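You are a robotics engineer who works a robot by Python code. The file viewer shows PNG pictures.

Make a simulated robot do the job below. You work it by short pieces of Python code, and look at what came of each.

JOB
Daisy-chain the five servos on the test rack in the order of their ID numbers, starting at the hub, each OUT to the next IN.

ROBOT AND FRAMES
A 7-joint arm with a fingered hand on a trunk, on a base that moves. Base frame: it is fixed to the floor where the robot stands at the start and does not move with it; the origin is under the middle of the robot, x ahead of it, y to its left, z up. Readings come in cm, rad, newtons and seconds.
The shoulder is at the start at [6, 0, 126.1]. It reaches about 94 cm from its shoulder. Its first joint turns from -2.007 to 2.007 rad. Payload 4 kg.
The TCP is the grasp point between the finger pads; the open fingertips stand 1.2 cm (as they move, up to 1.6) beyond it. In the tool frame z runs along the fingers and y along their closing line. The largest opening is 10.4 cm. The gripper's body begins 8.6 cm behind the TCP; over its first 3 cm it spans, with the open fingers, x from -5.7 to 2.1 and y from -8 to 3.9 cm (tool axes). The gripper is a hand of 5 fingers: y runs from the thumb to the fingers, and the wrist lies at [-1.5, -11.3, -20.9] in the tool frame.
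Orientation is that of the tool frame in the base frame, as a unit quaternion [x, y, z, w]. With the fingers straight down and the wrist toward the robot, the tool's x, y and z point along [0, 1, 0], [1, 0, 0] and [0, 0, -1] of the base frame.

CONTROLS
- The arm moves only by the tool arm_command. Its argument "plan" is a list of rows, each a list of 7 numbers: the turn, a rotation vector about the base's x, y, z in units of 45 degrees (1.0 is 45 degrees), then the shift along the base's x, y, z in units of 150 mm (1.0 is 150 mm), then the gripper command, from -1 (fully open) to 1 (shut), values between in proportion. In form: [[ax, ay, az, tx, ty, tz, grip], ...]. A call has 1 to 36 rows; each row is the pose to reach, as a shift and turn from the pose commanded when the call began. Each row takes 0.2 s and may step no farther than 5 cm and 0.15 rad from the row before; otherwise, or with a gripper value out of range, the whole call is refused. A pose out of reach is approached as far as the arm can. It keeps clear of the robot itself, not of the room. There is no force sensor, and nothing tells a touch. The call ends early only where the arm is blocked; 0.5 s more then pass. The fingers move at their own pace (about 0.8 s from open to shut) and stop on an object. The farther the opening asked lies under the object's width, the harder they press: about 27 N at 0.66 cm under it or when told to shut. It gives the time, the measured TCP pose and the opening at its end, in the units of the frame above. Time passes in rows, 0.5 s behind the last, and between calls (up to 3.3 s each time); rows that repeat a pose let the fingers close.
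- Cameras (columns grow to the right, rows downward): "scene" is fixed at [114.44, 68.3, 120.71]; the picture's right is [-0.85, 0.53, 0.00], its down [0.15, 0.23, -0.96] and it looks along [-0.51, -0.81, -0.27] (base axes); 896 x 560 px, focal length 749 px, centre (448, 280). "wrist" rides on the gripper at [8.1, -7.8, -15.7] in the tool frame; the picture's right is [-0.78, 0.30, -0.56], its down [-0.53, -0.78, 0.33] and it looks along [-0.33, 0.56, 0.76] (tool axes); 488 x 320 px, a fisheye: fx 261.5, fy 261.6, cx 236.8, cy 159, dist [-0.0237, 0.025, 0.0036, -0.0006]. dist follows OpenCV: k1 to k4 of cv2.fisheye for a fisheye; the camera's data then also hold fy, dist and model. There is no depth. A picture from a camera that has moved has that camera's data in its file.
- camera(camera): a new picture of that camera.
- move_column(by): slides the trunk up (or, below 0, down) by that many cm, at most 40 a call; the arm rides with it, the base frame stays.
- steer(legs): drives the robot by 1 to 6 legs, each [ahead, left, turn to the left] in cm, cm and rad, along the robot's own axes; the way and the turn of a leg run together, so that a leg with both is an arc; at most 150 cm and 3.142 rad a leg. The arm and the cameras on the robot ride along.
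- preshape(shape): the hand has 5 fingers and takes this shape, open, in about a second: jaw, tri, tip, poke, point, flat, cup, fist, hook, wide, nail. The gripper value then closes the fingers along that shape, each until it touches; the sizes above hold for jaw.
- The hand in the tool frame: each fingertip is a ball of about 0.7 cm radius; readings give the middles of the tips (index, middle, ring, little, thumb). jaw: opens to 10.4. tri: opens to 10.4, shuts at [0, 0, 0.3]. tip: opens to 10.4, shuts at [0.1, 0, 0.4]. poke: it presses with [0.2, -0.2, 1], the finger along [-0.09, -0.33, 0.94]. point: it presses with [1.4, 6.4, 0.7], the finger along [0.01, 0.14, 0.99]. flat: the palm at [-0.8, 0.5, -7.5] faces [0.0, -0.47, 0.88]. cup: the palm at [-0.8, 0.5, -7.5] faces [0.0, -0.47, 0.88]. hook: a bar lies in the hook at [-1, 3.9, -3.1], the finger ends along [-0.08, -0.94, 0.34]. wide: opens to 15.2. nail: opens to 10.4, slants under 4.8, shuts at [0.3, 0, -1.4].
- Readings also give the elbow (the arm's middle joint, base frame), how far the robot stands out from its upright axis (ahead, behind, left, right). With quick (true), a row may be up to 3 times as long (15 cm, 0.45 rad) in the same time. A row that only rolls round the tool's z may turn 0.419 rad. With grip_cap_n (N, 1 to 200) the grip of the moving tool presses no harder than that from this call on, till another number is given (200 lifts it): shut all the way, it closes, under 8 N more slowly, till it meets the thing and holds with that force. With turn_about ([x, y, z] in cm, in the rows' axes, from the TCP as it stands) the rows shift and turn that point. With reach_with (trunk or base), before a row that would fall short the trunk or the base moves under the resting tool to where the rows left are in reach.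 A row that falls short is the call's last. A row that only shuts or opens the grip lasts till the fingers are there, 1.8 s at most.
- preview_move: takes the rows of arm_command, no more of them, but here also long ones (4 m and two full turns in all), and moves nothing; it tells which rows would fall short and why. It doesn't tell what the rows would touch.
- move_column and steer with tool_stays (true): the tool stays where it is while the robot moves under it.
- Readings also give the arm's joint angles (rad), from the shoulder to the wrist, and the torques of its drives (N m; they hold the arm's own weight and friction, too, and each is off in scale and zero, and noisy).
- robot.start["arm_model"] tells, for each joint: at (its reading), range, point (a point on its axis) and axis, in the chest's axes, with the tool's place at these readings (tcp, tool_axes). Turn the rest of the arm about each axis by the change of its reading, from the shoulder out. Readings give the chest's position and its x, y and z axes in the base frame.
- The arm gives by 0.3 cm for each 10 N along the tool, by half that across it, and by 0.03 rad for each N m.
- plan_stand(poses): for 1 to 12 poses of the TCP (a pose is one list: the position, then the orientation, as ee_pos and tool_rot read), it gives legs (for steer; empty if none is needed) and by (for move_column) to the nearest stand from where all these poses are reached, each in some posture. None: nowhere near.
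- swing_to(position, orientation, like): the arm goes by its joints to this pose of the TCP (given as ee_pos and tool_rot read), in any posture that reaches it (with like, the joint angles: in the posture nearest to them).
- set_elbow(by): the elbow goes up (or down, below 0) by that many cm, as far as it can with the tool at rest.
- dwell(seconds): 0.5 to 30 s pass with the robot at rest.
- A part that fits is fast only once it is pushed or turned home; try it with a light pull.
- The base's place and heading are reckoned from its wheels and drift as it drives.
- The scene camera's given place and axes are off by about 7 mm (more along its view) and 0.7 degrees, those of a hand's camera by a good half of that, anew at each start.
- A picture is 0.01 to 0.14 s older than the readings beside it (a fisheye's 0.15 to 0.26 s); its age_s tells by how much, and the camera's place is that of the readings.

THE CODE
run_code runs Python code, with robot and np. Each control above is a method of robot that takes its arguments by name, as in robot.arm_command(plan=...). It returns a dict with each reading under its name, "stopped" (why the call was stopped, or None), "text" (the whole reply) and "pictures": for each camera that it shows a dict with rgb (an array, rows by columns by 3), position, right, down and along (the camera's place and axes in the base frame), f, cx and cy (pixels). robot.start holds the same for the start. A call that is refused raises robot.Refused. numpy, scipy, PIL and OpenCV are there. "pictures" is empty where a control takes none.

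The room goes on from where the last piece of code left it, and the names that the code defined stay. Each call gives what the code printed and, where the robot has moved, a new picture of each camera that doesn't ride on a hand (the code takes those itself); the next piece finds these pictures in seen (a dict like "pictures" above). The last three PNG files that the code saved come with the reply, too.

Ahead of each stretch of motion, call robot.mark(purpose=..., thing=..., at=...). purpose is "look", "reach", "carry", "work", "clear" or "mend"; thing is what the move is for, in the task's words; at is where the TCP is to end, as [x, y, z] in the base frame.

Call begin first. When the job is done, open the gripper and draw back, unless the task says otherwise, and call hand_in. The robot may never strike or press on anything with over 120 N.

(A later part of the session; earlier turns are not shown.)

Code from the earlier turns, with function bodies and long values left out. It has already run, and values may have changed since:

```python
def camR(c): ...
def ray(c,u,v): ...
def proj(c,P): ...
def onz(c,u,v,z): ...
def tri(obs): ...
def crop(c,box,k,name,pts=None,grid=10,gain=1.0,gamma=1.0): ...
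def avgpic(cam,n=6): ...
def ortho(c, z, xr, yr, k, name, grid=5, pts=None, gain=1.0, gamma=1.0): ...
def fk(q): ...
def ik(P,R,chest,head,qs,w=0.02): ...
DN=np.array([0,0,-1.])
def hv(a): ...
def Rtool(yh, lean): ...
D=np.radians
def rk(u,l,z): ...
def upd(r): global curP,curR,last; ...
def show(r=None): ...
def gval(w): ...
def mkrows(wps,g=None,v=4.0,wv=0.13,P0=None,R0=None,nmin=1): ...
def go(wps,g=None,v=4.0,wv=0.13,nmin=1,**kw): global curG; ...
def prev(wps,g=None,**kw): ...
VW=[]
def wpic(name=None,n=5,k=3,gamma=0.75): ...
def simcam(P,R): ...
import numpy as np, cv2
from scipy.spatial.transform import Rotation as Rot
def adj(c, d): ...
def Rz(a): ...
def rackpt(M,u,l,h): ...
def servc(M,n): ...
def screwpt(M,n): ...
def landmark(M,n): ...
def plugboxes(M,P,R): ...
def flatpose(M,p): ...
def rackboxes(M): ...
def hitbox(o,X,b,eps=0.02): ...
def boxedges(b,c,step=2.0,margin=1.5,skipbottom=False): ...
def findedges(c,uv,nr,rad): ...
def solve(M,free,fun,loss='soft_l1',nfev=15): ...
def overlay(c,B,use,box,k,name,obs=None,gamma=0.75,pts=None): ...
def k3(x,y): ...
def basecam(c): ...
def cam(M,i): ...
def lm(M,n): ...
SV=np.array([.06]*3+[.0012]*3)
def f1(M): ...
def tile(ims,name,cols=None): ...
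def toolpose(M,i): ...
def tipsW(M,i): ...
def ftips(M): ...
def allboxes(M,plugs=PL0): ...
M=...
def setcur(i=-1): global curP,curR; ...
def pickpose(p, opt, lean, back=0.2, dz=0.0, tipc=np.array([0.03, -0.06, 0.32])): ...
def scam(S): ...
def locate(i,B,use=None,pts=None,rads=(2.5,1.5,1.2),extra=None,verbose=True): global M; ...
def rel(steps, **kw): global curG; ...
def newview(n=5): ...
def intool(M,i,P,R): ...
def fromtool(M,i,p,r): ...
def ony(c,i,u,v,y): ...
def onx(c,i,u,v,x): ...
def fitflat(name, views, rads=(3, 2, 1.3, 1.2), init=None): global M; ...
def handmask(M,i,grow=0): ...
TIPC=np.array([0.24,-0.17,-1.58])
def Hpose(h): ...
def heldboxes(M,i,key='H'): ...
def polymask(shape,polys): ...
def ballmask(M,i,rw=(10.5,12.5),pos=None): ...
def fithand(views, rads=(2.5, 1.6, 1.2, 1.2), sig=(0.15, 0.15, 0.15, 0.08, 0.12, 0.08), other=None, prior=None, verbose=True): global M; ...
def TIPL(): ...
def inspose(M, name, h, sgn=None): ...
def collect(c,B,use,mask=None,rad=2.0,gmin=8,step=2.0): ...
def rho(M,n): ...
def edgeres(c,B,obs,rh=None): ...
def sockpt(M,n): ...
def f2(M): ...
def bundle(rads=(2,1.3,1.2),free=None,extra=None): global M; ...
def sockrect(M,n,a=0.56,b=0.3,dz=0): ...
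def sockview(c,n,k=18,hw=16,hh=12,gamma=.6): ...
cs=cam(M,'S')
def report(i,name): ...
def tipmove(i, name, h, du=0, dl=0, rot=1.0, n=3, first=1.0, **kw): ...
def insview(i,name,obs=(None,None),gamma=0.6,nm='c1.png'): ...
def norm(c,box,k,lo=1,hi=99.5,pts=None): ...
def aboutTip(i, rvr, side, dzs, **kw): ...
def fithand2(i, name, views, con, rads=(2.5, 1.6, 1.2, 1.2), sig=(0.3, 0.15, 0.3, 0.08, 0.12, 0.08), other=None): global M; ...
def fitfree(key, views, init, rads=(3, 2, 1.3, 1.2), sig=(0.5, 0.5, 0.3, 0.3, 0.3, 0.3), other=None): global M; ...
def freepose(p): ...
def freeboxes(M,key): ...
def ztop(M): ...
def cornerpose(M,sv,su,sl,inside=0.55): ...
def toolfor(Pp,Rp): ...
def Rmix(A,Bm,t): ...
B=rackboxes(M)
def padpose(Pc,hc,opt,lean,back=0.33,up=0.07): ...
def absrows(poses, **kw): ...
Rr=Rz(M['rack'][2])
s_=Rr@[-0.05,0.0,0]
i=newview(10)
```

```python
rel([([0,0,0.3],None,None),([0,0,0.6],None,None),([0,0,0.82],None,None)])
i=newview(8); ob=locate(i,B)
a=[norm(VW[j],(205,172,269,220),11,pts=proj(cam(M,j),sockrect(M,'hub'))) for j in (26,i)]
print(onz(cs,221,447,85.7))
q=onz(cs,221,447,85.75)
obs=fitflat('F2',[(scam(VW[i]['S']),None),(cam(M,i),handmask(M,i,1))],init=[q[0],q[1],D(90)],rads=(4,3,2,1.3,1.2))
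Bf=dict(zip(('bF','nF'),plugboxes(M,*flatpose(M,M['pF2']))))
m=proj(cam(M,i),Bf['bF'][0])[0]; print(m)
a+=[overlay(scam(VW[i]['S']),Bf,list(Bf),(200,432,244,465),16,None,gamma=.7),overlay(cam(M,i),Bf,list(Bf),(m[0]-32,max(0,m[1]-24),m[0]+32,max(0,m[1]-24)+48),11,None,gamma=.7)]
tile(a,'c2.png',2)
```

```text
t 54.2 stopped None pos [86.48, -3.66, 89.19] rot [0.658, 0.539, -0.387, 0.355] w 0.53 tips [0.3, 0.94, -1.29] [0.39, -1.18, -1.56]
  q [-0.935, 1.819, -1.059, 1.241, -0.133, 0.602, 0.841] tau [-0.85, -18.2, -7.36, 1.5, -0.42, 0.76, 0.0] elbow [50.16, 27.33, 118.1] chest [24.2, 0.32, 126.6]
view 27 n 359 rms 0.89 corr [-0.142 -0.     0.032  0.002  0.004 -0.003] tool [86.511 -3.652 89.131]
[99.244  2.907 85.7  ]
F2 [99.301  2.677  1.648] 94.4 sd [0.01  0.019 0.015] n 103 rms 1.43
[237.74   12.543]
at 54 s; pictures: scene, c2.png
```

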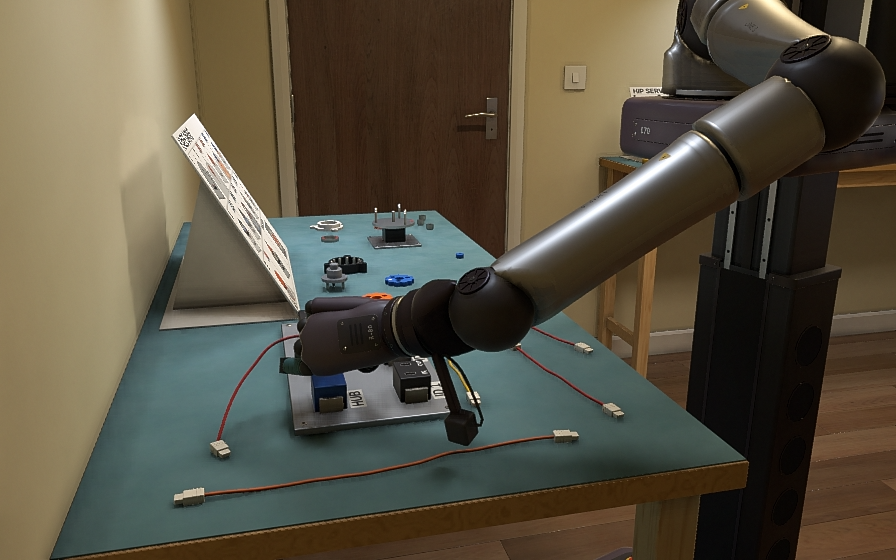

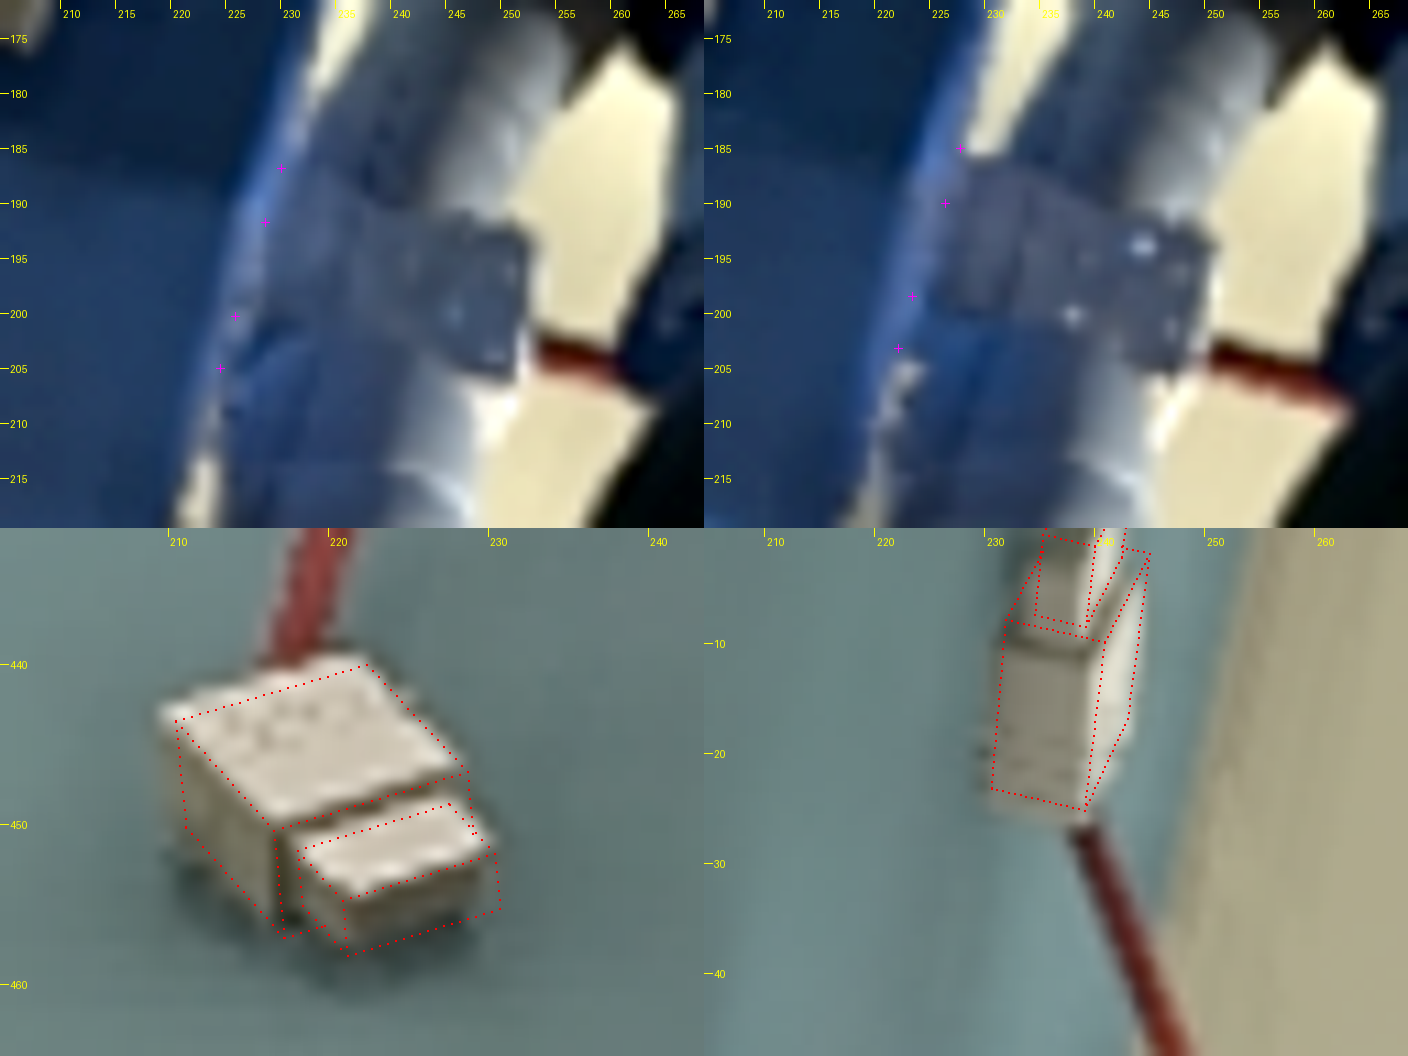

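```python
robot.mark(purpose="clear",thing="first plug of the hub cable",at=[float(x) for x in curP+Rr@[0,4,3]])
rel([([0,0,0.15],None,None),([0,0,0.2],None,gval(2.0))])
setcur(); curP=curP+[0,0,0.2]
M['pF2']=np.array([99.35,2.5,D(95)])
P,R=pickpose(M['pF2'],'B',D(29),back=0.25,tipc=TIPC)
robot.mark(purpose="reach",thing="second plug of the hub cable",at=[float(x) for x in P])
wps=[(curP+Rr@[-0.3,2.2,1.0],curR,1.5),(curP+Rr@[1.5,6,6],Rmix(curR,R,0.15)),(P+[-3,2.5,12],Rmix(curR,R,0.65)),(P+[0,1.0,6],R),(P+[0,0.2,3.0],R,2)]
prev(wps,g=gval(2.5))
go(wps,g=gval(2.5),wv=0.13)
i=newview(); ob=locate(i,B)
crop(VW[i],(0,0,488,320),2.5,'c1.png',grid=20,gamma=.7)
crop(VW[i]['S'],(160,300,380,490),6,'c2.png',gamma=.6)
```

```text
t 55.8 stopped None pos [86.34, -3.57, 89.58] rot [0.659, 0.539, -0.386, 0.355] w 2.07 tips [0.17, 1.79, -1.4] [0.28, -1.79, -1.47]
  q [-0.937, 1.812, -1.059, 1.248, -0.133, 0.6, 0.838] tau [-0.38, -18.21, -8.4, 0.9, -0.55, 0.51, 0.03] elbow [50.0, 27.29, 118.24] chest [24.18, 0.32, 126.6]
16 every row is in reach
fingertips at the last pose, as now bent (base frame): [[101.2, 2.7, 88.7], [99.2, -0.1, 91.2], [99.2, -2.0, 91.3], [99.1, -3.3, 91.1], [97.6, 2.5, 88.9]]
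t 60.2 stopped None pos [99.4, 3.24, 87.34] rot [0.655, 0.712, 0.17, -0.19] w 2.49 tips [0.29, 2.03, -1.26] [0.19, -2.02, -1.57]
  q [0.48, 1.614, 0.784, 0.871, -0.052, 0.368, -0.496] tau [-0.01, -23.5, 5.59, -3.24, 0.35, -0.45, 0.0] elbow [61.04, -15.97, 125.12] chest [24.18, 0.11, 126.48]
  rows 16 err [-0.09  0.22  0.05] [ 0.49  0.43 -0.12]
view 28 n 11 rms 0.17 corr [-0.001  0.018 -0.011 -0.    -0.    -0.   ] tool [99.451  3.235 87.347]
at 60 s; pictures: scene, c1.png, c2.png
```

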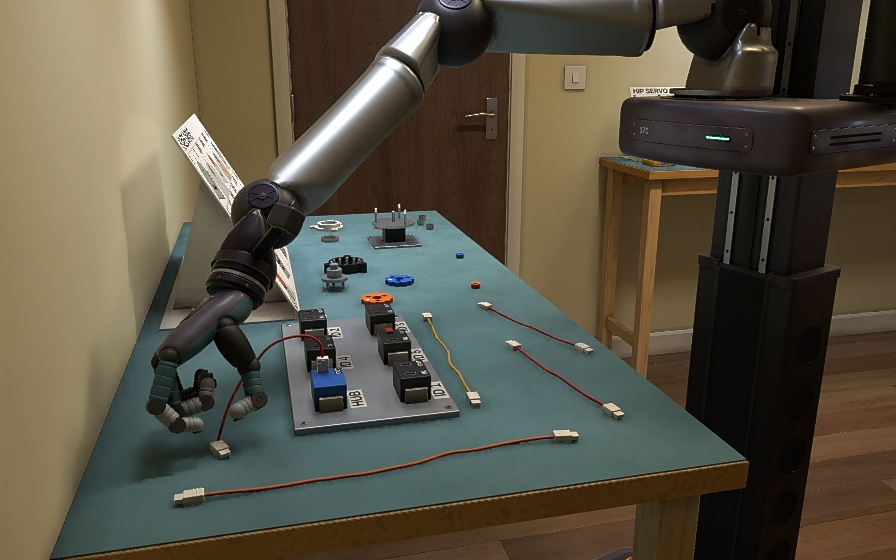

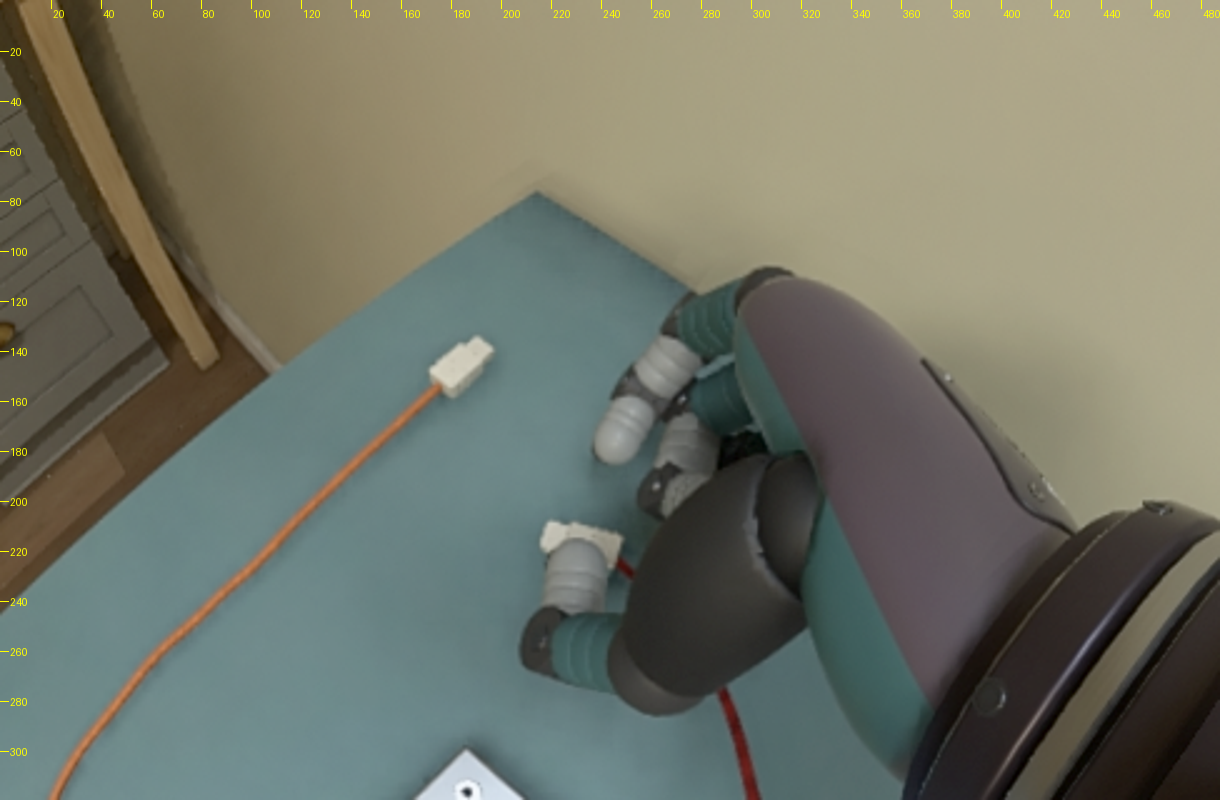

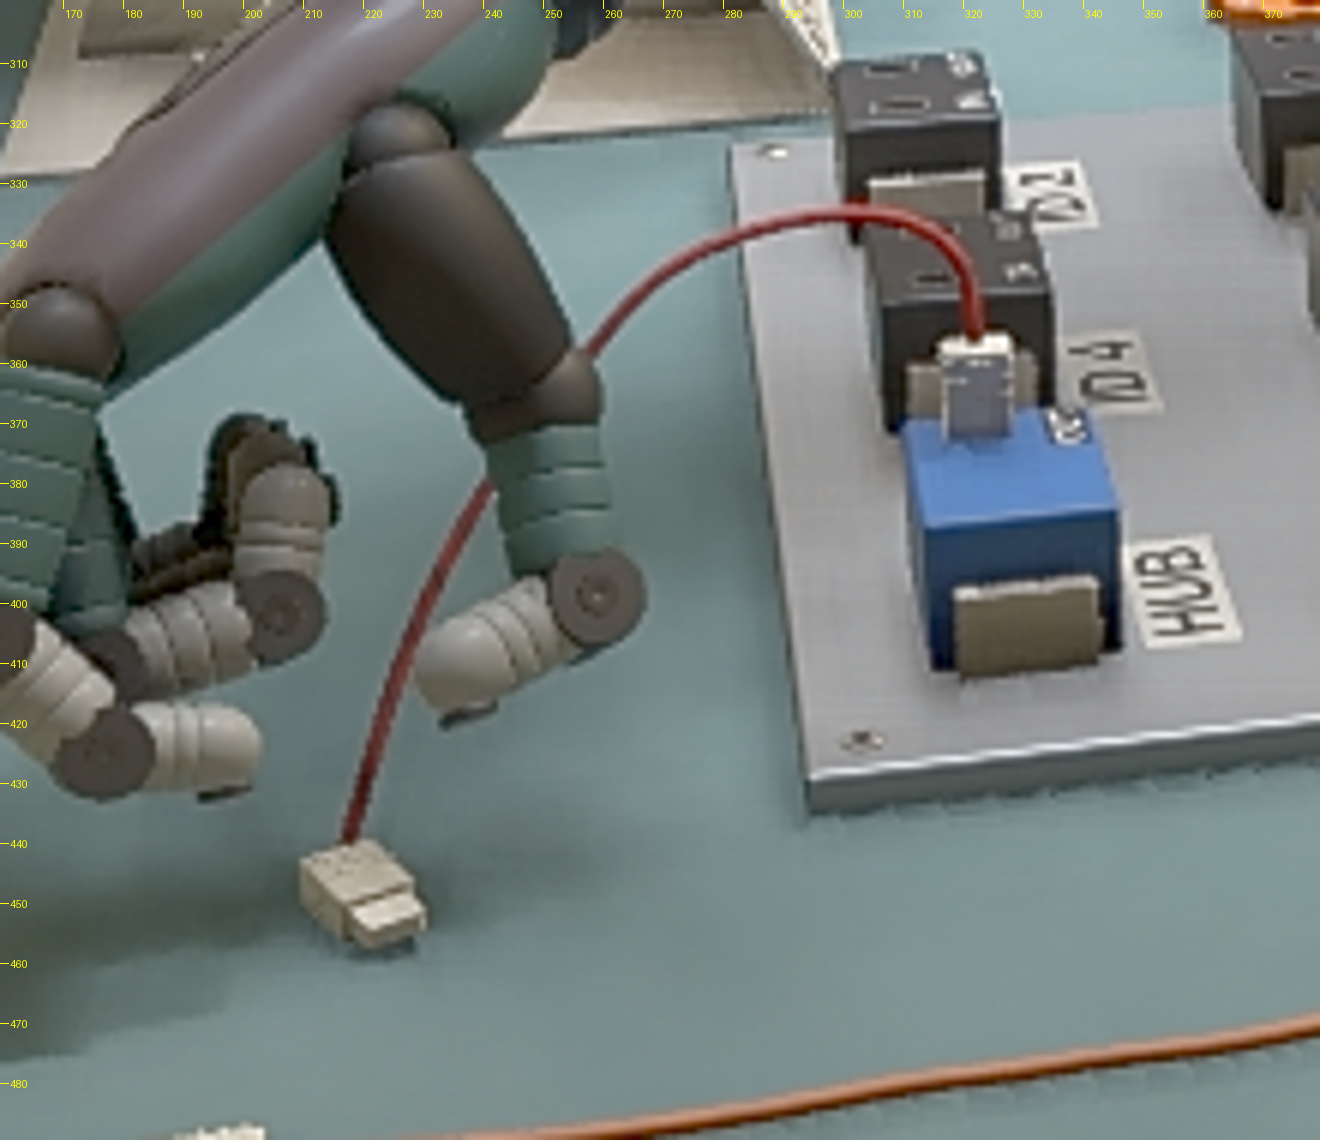

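```python
def fitflat2(name,i,init=None,rads=(3,2,1.3,1.2),ms=None,mw=None,fix=None):
    # flat plug and this view's pose together
    global M
    k='p'+name; kv='v%d'%i
    if init is not None: M[k]=np.array(init,float)
    c2=scam(VW[i]['S']); RB=rackboxes(M)
    for rad in rads:
        Bq=dict(RB); Bq.update(zip(('bF','nF'),plugboxes(M,*flatpose(M,M[k])))); p0=M[k].copy()
        mk=handmask(M,i,0) if mw is None else mw
        ow=collect(cam(M,i),Bq,['bF','nF'],mask=mk,rad=rad,step=1.2); os_=collect(c2,Bq,['bF','nF'],mask=ms,rad=rad,step=1.2) if ms is not False else []
        orr=collect(cam(M,i),Bq,list(RB),mask=handmask(M,i,2),rad=min(rad,2))
        def f(M):
            Bq=dict(RB); Bq.update(zip(('bF','nF'),plugboxes(M,*flatpose(M,M[k])))); c=cam(M,i)
            return np.concatenate([edgeres(c,Bq,ow)/0.35,edgeres(c2,Bq,os_)/0.5,edgeres(c,Bq,orr)/0.5,(M[k]-p0)/[.5,.5,.2],M[kv]/(SV*1.3)])
        M,s,sd=solve(M,[k,kv],f)
    print(name,M[k],np.degrees(M[k][2]).round(1),'n',len(s.fun),'rms',np.sqrt(np.mean(s.fun**2)).round(2),'corr',M[kv][:3])
    Bf=dict(zip(('bF','nF'),plugboxes(M,*flatpose(M,M[k])))); a=proj(cam(M,i),Bf['bF'][0])[0]; b=proj(c2,Bf['bF'][0])[0]
    tile([overlay(cam(M,i),Bf,list(Bf),(a[0]-32,a[1]-24,a[0]+32,a[1]+24),11,None,gamma=.8,obs=ow),overlay(c2,Bf,list(Bf),(b[0]-22,b[1]-16,b[0]+22,b[1]+17),16,None,gamma=.7,obs=os_)],'f.png')
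i=28
fitflat2('F2',i,rads=(4,3,2,1.3,1.2))
def tipsTri(i,wi,si,wt,st):
    Pt,Rt=toolpose(M,i); return [Rt.T@(tri([(cam(M,i),*a),(scam(VW[i]['S']),*b)])[0]-Pt) for a,b in((wi,si),(wt,st))]
print(tipsTri(i,(244.5,176.3),(195.8,423.7),(230,226.5),(236.5,410.5)))
```

```text
F2 [99.332  2.531  1.69 ] 96.9 n 117 rms 0.81 corr [-0.031  0.034  0.102]
[array([ 0.369,  1.795, -1.509]), array([ 0.248, -2.122, -1.679])]
at 60 s; pictures: f.png
```

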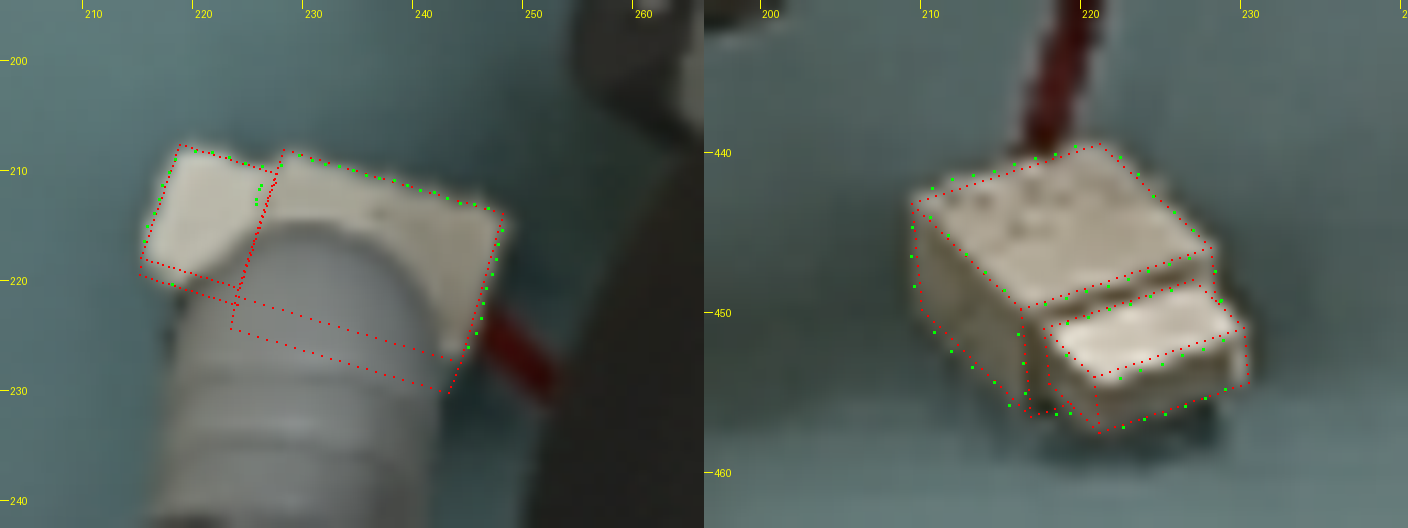

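```python
TIPC=np.array([0.29,-0.15,-1.58])
setcur()
P,R=pickpose(M['pF2'],'B',D(29),back=0.25,dz=0.03,tipc=TIPC)
go([(P+[0,0,1.0],R,1.2),(P,R,0.5)],wv=0.08)
i=newview(); fitflat2('F2',i)
def pinrep(i,Pp,Rp):
    Pt,Rt=toolpose(M,i); print('pinch in plug frame',Rp.T@(Pt+Rt@TIPC-Pp),'y axis',(Rp.T@Rt[:,1]).round(3))
pinrep(i,*flatpose(M,M['pF2']))
crop(VW[i]['S'],(150,380,300,480),8,'c2.png',gamma=.6)
```

```text
t 61.3 stopped None pos [99.31, 2.67, 84.48] rot [0.645, 0.723, 0.163, -0.187] w 2.49 tips [0.29, 2.03, -1.26] [0.19, -2.02, -1.57]
  q [0.466, 1.693, 0.806, 0.78, -0.068, 0.408, -0.564] tau [-0.51, -22.72, 4.93, -3.19, 0.32, -0.43, -0.1] elbow [61.02, -15.45, 122.47] chest [24.17, 0.11, 126.49]
  rows 4 err [-0.14 -0.14  0.19] [-0.31  0.28 -0.24]
F2 [99.327  2.52   1.695] 97.1 n 179 rms 0.68 corr [-0.072 -0.187  0.013]
pinch in plug frame [-0.184  0.052  0.633] y axis [-0.006 -1.    -0.003]
at 61 s; pictures: scene, f.png, c2.png
```

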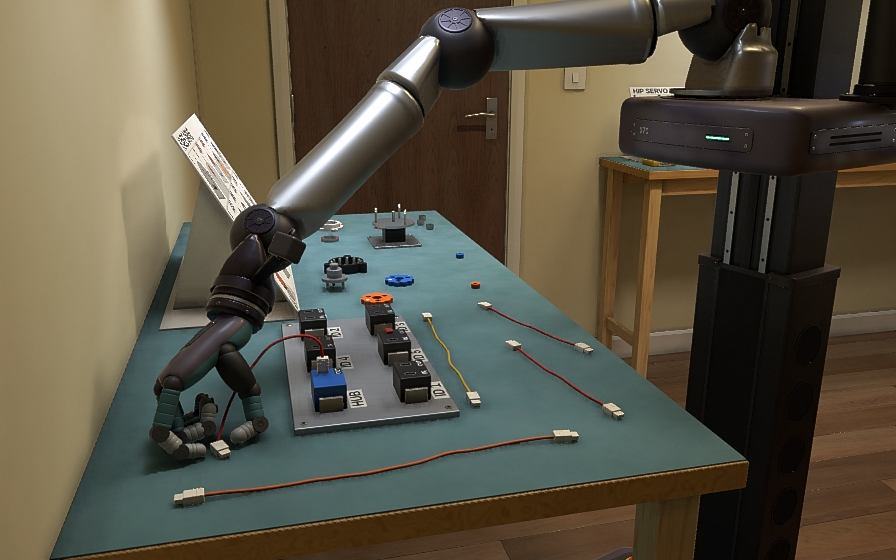

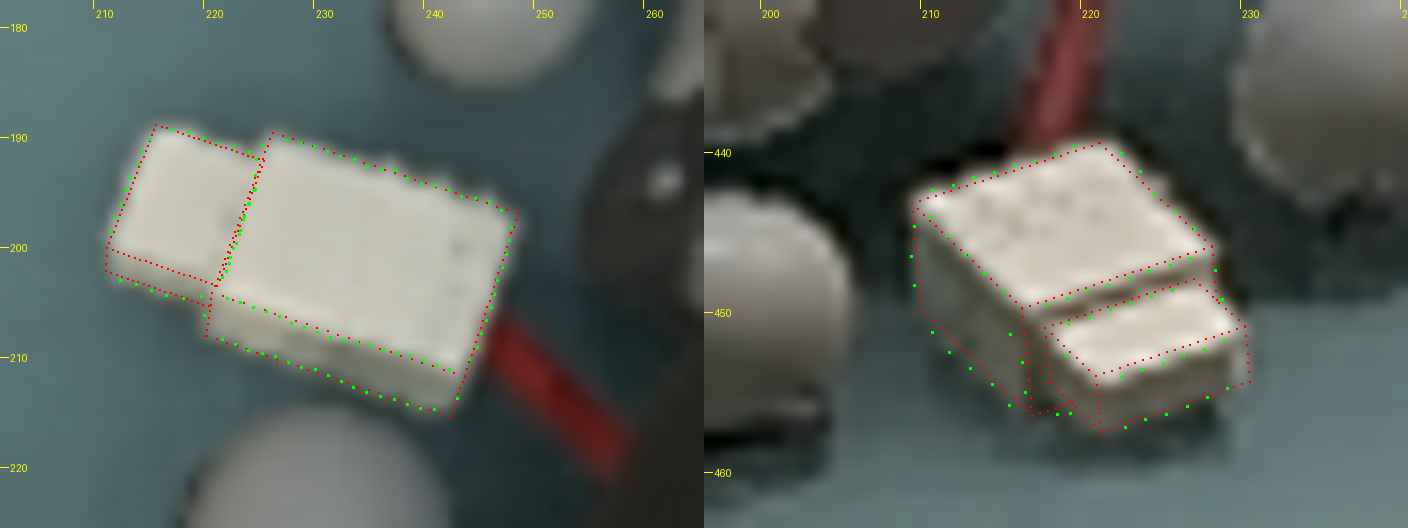

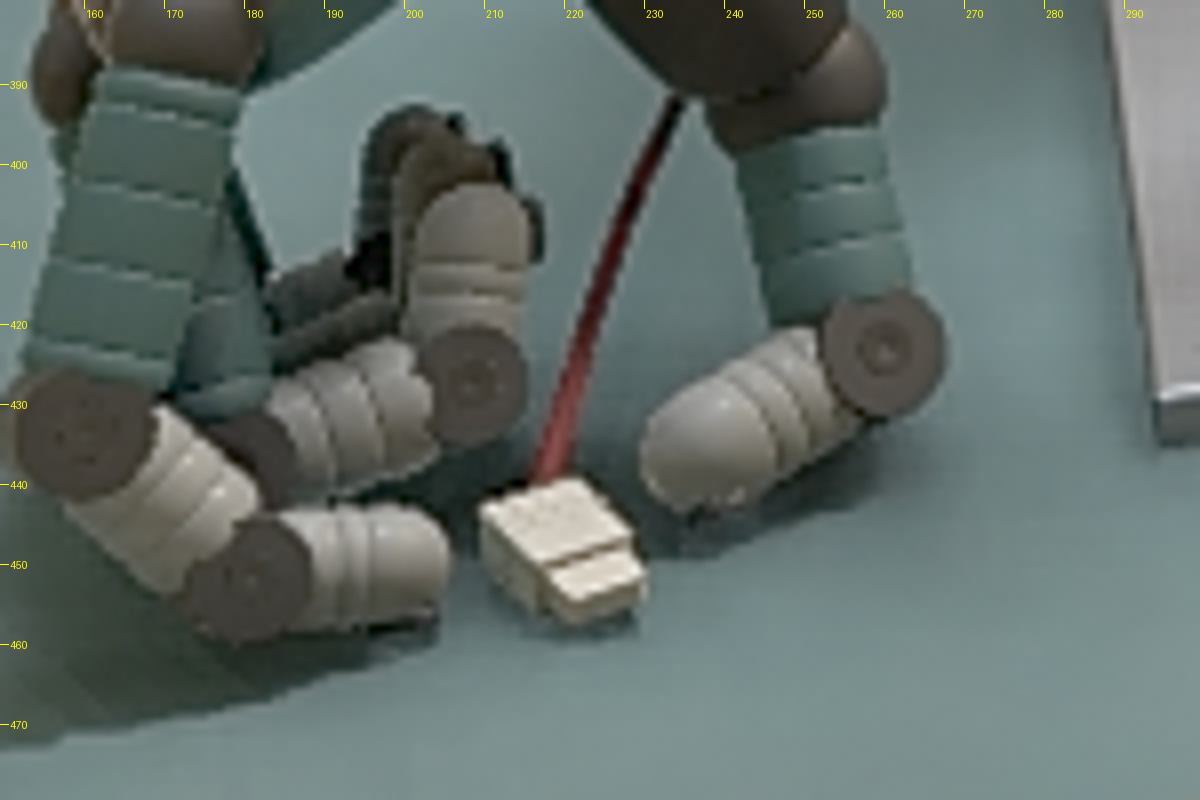

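```python
sh=np.array([0,-0.03,-0.3])
rel([(sh,None,None),(sh,None,None),(sh,None,1.0)],grip_cap_n=5)
i=newview(3); print('closed'); 
Pc,hc=cornerpose(M,'1',1,-1,inside=0.55)
robot.mark(purpose="carry",thing="second plug of the hub cable to ID 1's IN, by way of the servo's corner for a firm grip",at=[float(x) for x in Pc])
rel([([0,0,0.7],None,None),([0,0,1.5],None,None),([0,0,2.3],None,None)])
i=newview()
HR0=Rtool(0,D(29)).T@Rz(np.pi/2); M['H']=np.r_[TIPC+HR0@[0.22,0,-0.55],0,0,0]
Bh=heldboxes(M,i); b=proj(cs,Bh['bH'][0])[0]
tile([overlay(cam(M,i),Bh,list(Bh),(200,175,264,223),11,None,gamma=.8),overlay(scam(VW[i]['S']),Bh,list(Bh),(b[0]-22,b[1]-16,b[0]+22,b[1]+17),16,None,gamma=.6)],'c1.png')
```

```text
t 62.5 stopped None pos [99.37, 2.72, 84.39] rot [0.645, 0.722, 0.164, -0.186] w 1.47 tips [0.37, 1.19, -1.36] [0.3, -1.68, -1.55]
  q [0.464, 1.698, 0.806, 0.773, -0.068, 0.41, -0.567] tau [-0.32, -20.64, 3.81, -3.07, 0.04, -0.14, -0.09] elbow [61.23, -15.38, 121.93] chest [24.13, 0.11, 126.49]
closed
t 63.9 stopped None pos [99.24, 2.64, 86.5] rot [0.646, 0.722, 0.164, -0.186] w 0.8 tips [0.39, 0.66, -1.32] [0.31, -1.66, -1.47]
  q [0.48, 1.639, 0.791, 0.836, -0.063, 0.4, -0.536] tau [-0.27, -23.93, 4.88, -3.59, 0.47, -0.25, -0.01] elbow [61.06, -16.06, 124.36] chest [24.17, 0.11, 126.48]
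at 64 s; pictures: scene, c1.png
```

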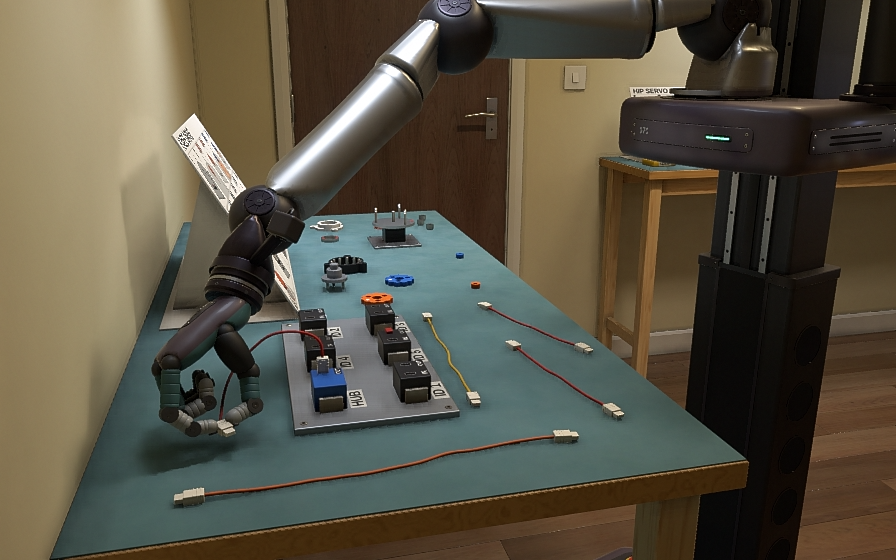

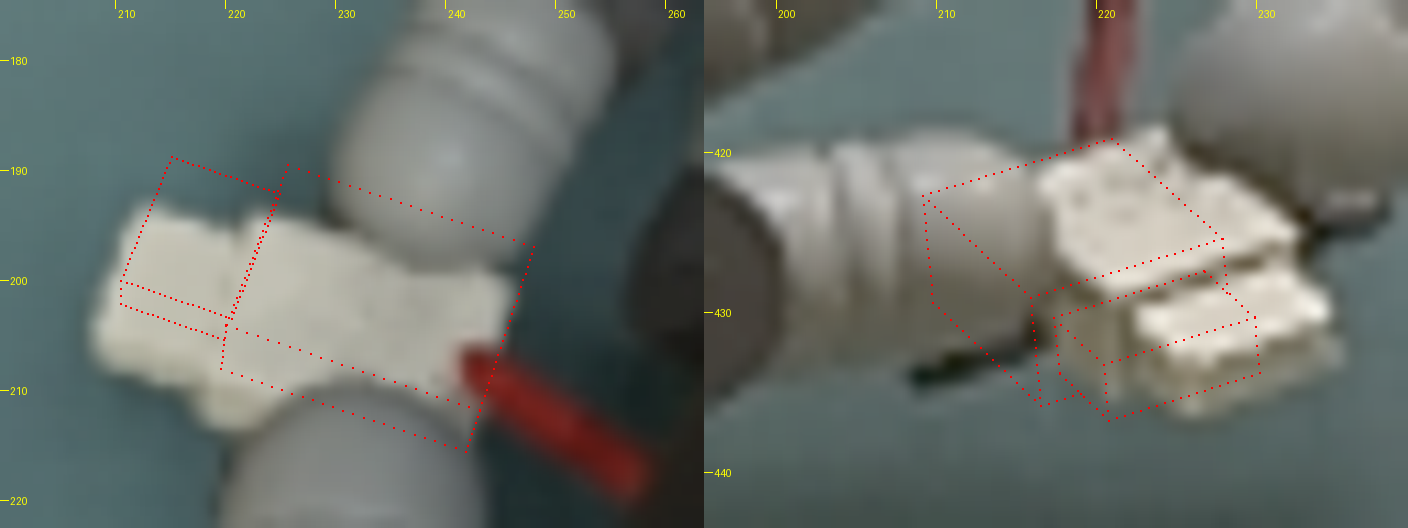

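```python
i=31
M['H'][:3]+=[0.05,-0.42,0.0]
ms=polymask((560,896),[[(190,415),(214,418),(216.5,424),(217,433),(208,437),(190,437)],[(224.5,410),(224.5,418.5),(232,424),(245,424),(245,410)]])
mw=handmask(M,i,0); mw|=polymask((320,488),[[(240,203),(262,215),(258,226),(238,211)]])
obs=fithand([(i,'w',mw),(i,'s',ms)],sig=(.2,.2,.2,.15,.15,.15),rads=(2.5,1.8,1.3,1.2,1.2))
Bh=heldboxes(M,i)
tile([overlay(cam(M,i),Bh,list(Bh),(200,175,264,228),11,None,gamma=.8,obs=obs[0]),overlay(scam(VW[i]['S']),Bh,list(Bh),(200,405,244,441),16,None,gamma=.6,obs=obs[1])],'c1.png')
p_,r_=Hpose(M['H'])
tt=tipsTri(i,(239,190.3),(210.3,425.3),(231,220.8),(232.3,416.2)); print(tt,[r_.T@(q-p_) for q in tt],[r_.T@(q-p_) for q in VW[i]['tips'][[0,4]]]); print(r_)
```

```text
H [ 0.251 -0.462 -0.931] [-0.6 -2.6 -2.8] sd [0.009 0.012 0.009] [1.1 0.5 1. ] n 101 rms 0.94 tip [ 1.549 -0.518 -0.133]
[array([ 0.376,  0.627, -1.418]), array([ 0.26 , -1.666, -1.622])] [array([-0.189, -1.099,  0.444]), array([-0.309,  1.195,  0.633])] [array([-0.126, -1.131,  0.367]), array([-0.188,  1.188,  0.53 ])]
[[ 0.851 -0.049  0.523]
 [-0.037 -0.999 -0.033]
 [ 0.524  0.009 -0.852]]
at 64 s; pictures: c1.png
```

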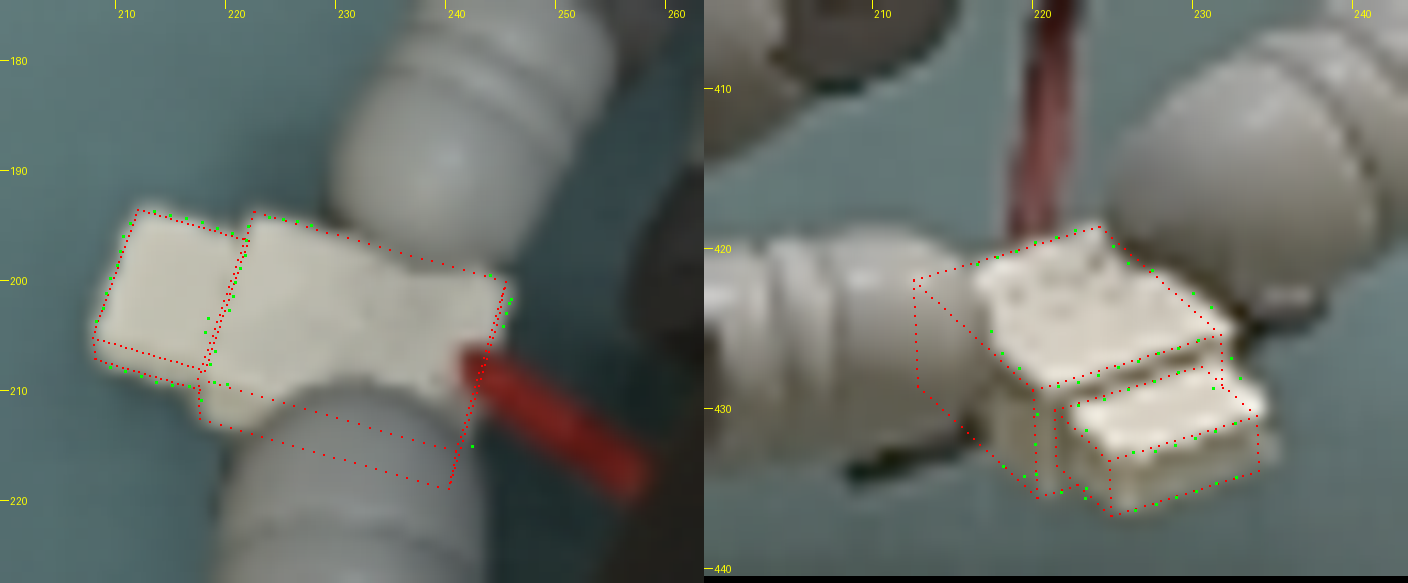

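```python
setcur(); Z0=M['z0'][0]
def rp(u,l,h): return rackpt(M,u,l,h)
Rl=Rtool(hc-np.pi/2,D(29)); p_,r_=Hpose(M['H']); Pl=Pc-Rl@p_
wps=[(rp(13,17.5,6),Rmix(curR,Rl,0.1)),(rp(5,16,8.5),Rmix(curR,Rl,0.5)),(rp(-2,10.5,7),Rmix(curR,Rl,0.9)),(Pl+[0,0,1.6],Rl,2),(Pl+[0,0,0.7],Rl,1)]
prev(wps,v=3)
go(wps,v=3)
def seated(name,h=0.0):
    s=sockpt(M,name); u=hv(M['rack'][2]); return plugboxes(M,s+[0,0,M['plug'][0]/2+h],np.array([DN,u,np.cross(DN,u)]).T)[0]
DONE=['hub']
def scene_boxes():
    Bq=rackboxes(M)
    for n in DONE: Bq['b_'+n]=seated(n)
    return Bq
B=scene_boxes(); USE=[k for k in B if k[:2]!='b_']
i=newview(); ob=locate(i,B,USE)
Bh=heldboxes(M,i); Bq={**B,**Bh}
overlay(cam(M,i),Bq,['s1','shub','b_hub','bH','nH'],(160,120,340,270),7,'c1.png',gamma=0.7)
overlay(scam(VW[i]['S']),Bq,['b_hub','bH','nH'],(290,290,450,410),8,'c2.png',gamma=0.55)
```

```text
10 every row is in reach
fingertips at the last pose, as now bent (base frame): [[79.9, 0.2, 90.1], [80.4, -3.0, 92.9], [81.0, -4.7, 92.9], [81.5, -5.9, 92.8], [77.9, -1.1, 90.2]]
t 66.4 stopped None pos [79.29, 0.32, 88.89] rot [0.503, 0.827, 0.132, -0.214] w 0.47 tips [0.39, 0.71, -1.24] [0.29, -1.5, -1.49]
  q [0.93, 1.501, 0.859, 1.508, -0.199, 0.41, -0.855] tau [-0.78, -18.43, 7.17, -1.29, 0.38, -0.06, -0.02] elbow [51.14, -27.9, 128.85] chest [24.17, -0.0, 126.48]
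  rows 10 err [0.14 0.04 0.1 ] [ 0.19 -0.1   0.21]
view 32 n 190 rms 0.76 corr [ 0.05  -0.074 -0.074  0.002 -0.002  0.   ] tool [79.308  0.358 88.923]
at 66 s; pictures: scene, c1.png, c2.png
```

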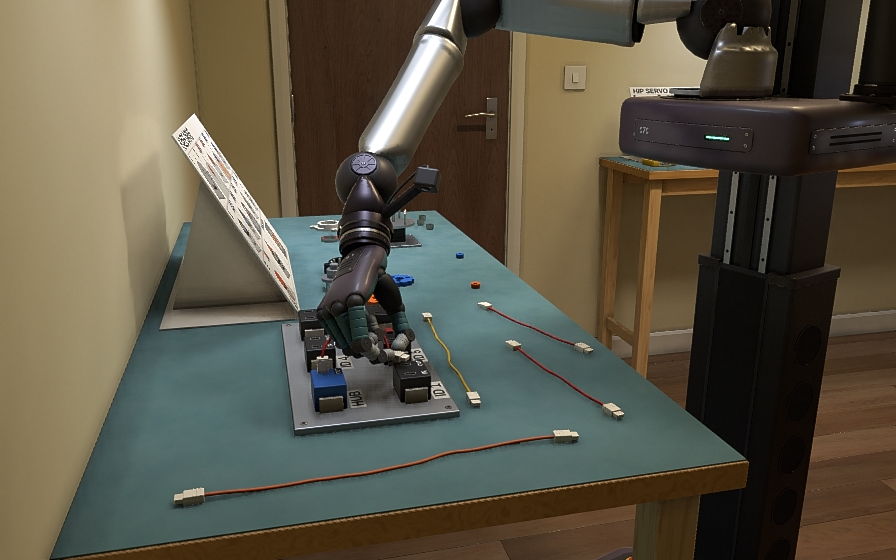

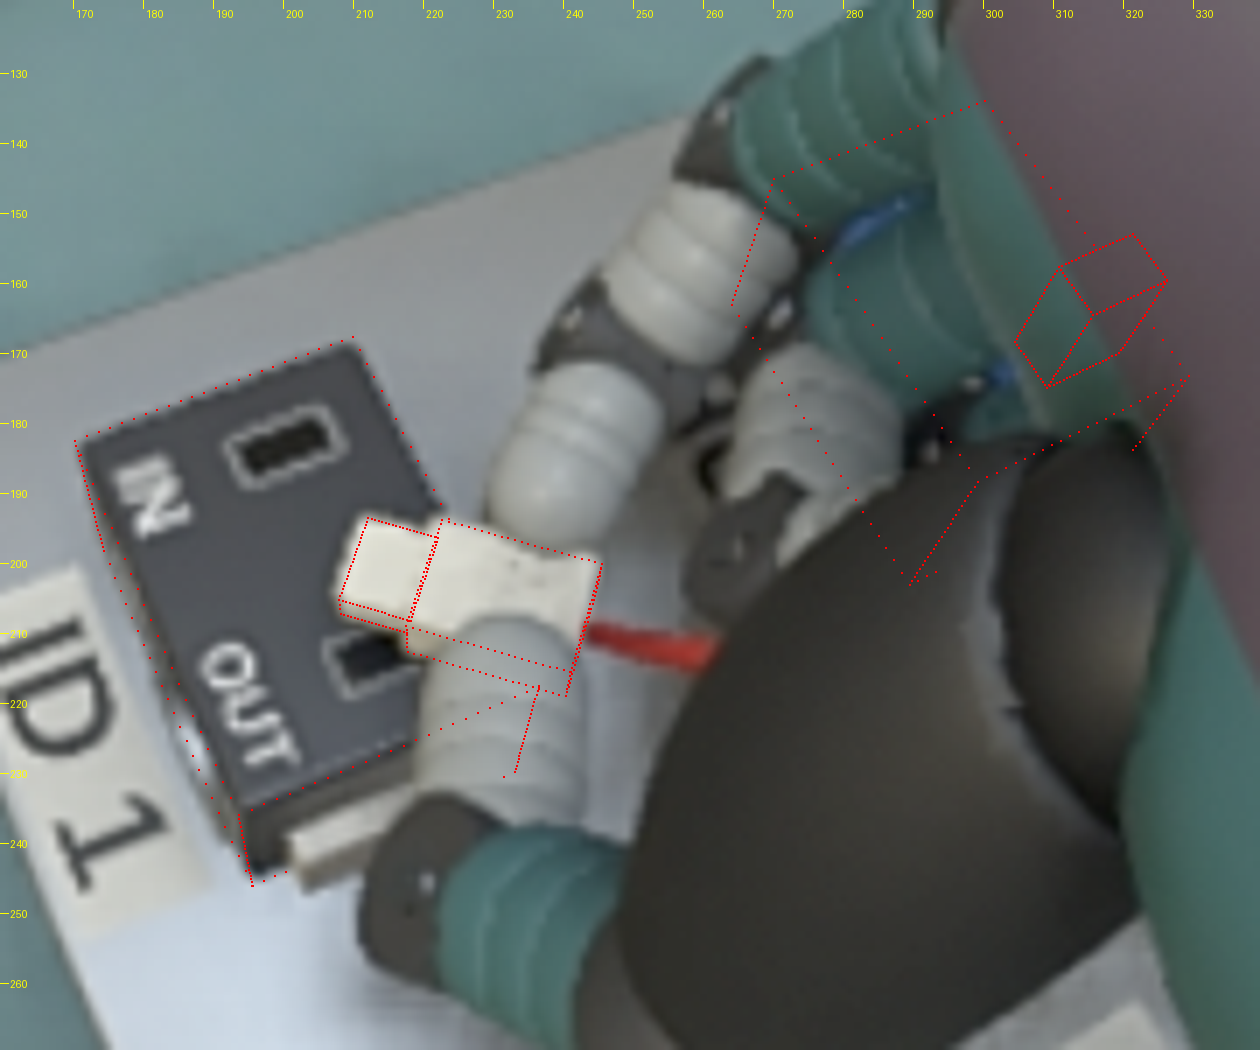

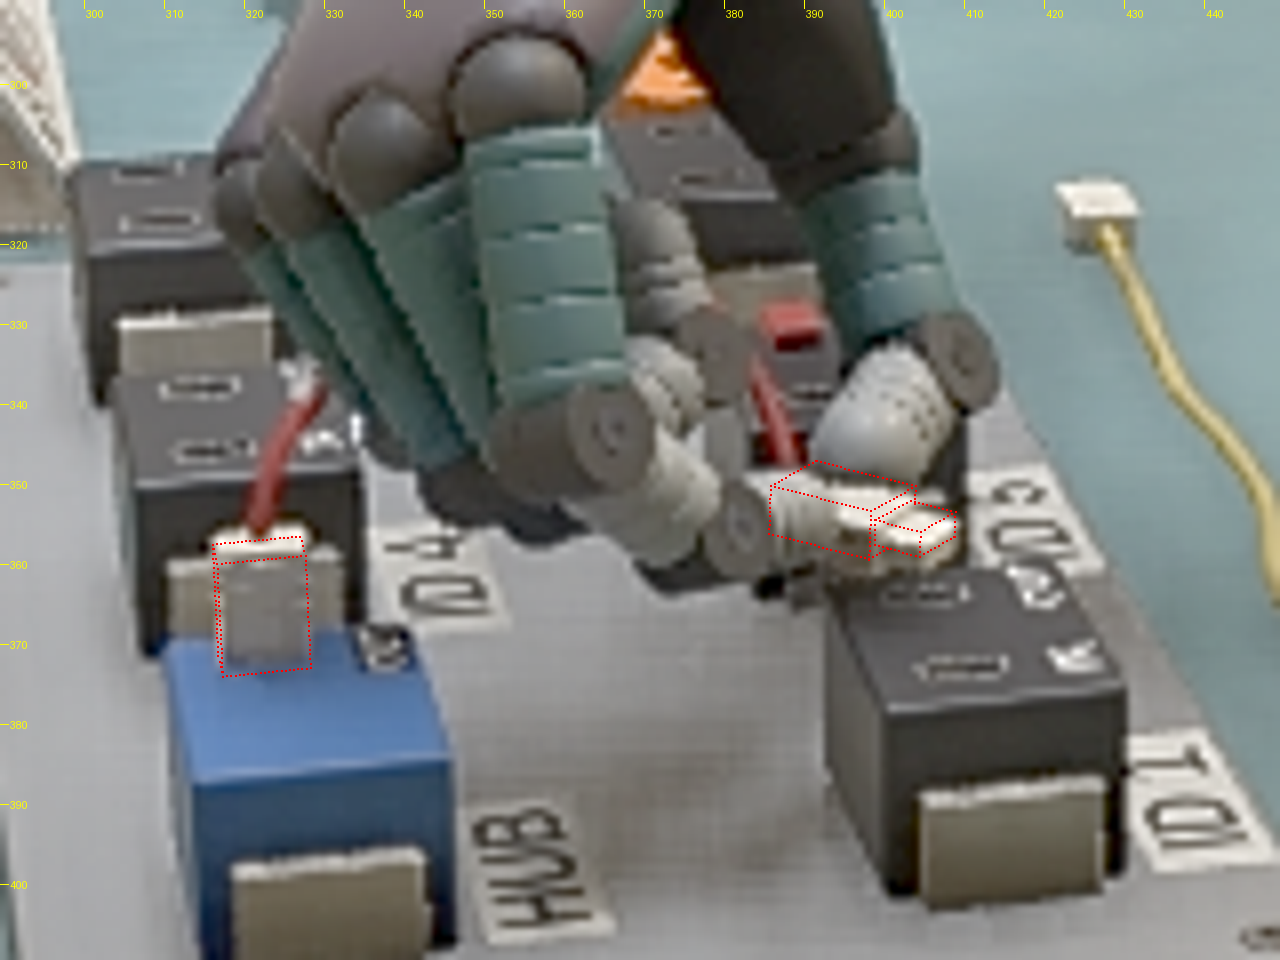

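```python
i=32
M['H'][:3]+=Hpose(M['H'])[1][:,2]*-0.17
ms=polymask((560,896),[[(370,345),(392,347),(395,353),(394,360),(386,364),(370,364)],[(391,340),(391,349.5),(404,350.5),(410,345),(410,340)]])
mw=handmask(M,i,0)
obs=fithand([(i,'w',mw),(i,'s',ms)],sig=(.2,.2,.2,.06,.1,.06),rads=(2,1.5,1.2,1.2))
Bh=heldboxes(M,i)
tile([overlay(cam(M,i),Bh,list(Bh),(200,175,264,228),11,None,gamma=.8,obs=obs[0]),overlay(scam(VW[i]['S']),Bh,list(Bh),(378,338,422,374),16,None,gamma=.6,obs=obs[1]),sockview(cam(M,i),'1in',20,gamma=.7)],'c1.png',2)
Pc,hc=cornerpose(M,'1',1,-1,inside=0.68)
Pp,Rp=fromtool(M,i,*Hpose(M['H'])); print(Pp-Pc,Rot.from_matrix(Rp).as_euler('ZYX',degrees=True),np.degrees(hc))
def ledge(Pc,hc,opt,lean,w=1.6,back=0.38,up=0.05):
    setcur(); p_,r_=Hpose(M['H']); Rp=curR@r_; yaw=hc-np.arctan2(Rp[1,0],Rp[0,0]); yaw=(yaw+np.pi)%(2*np.pi)-np.pi
    Rl=Rz(yaw)@curR; Pl=Pc-Rl@p_; Pg,Rg=padpose(Pc,hc,opt,lean,back=back,up=up)
    g=gval(w); pin0=Pl+Rl@TIPC; pin1=Pg+Rg@TIPC; print('pinch from',Rz(hc).T@(pin0-Pc),'to',Rz(hc).T@(pin1-Pc))
    lat=Rz(hc)[:,1]*((pin1-pin0)@Rz(hc)[:,1])
    seq=[(Pl+[0,0,0.3],Rl,None),(Pl,Rl,None),(Pl,Rl,None),(Pl+lat*0.5,Rl,g),(Pl+lat,Rl,g)]
    ang=Rot.from_matrix(Rg@Rl.T).magnitude(); n=max(3,int(np.ceil(ang/0.11)))
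    for k in range(1,n+1):
        b=k/n; R=Rmix(Rl,Rg,b); pin=np.r_[pin1[:2],pin0[2]+(pin1-pin0)[2]*b]; seq.append((pin-R@TIPC,R,g))
    return absrows(seq)
```

```text
H [ 0.242 -0.364 -0.747] [ 3.3 -2.7 -1.8] sd [0.012 0.016 0.021] [1.1 1.3 1.1] n 79 rms 1.03 tip [ 1.539 -0.451  0.051]
[0.273 0.076 0.669] [120.539   2.3     1.931] 117.13058482926967
at 66 s; pictures: c1.png
```

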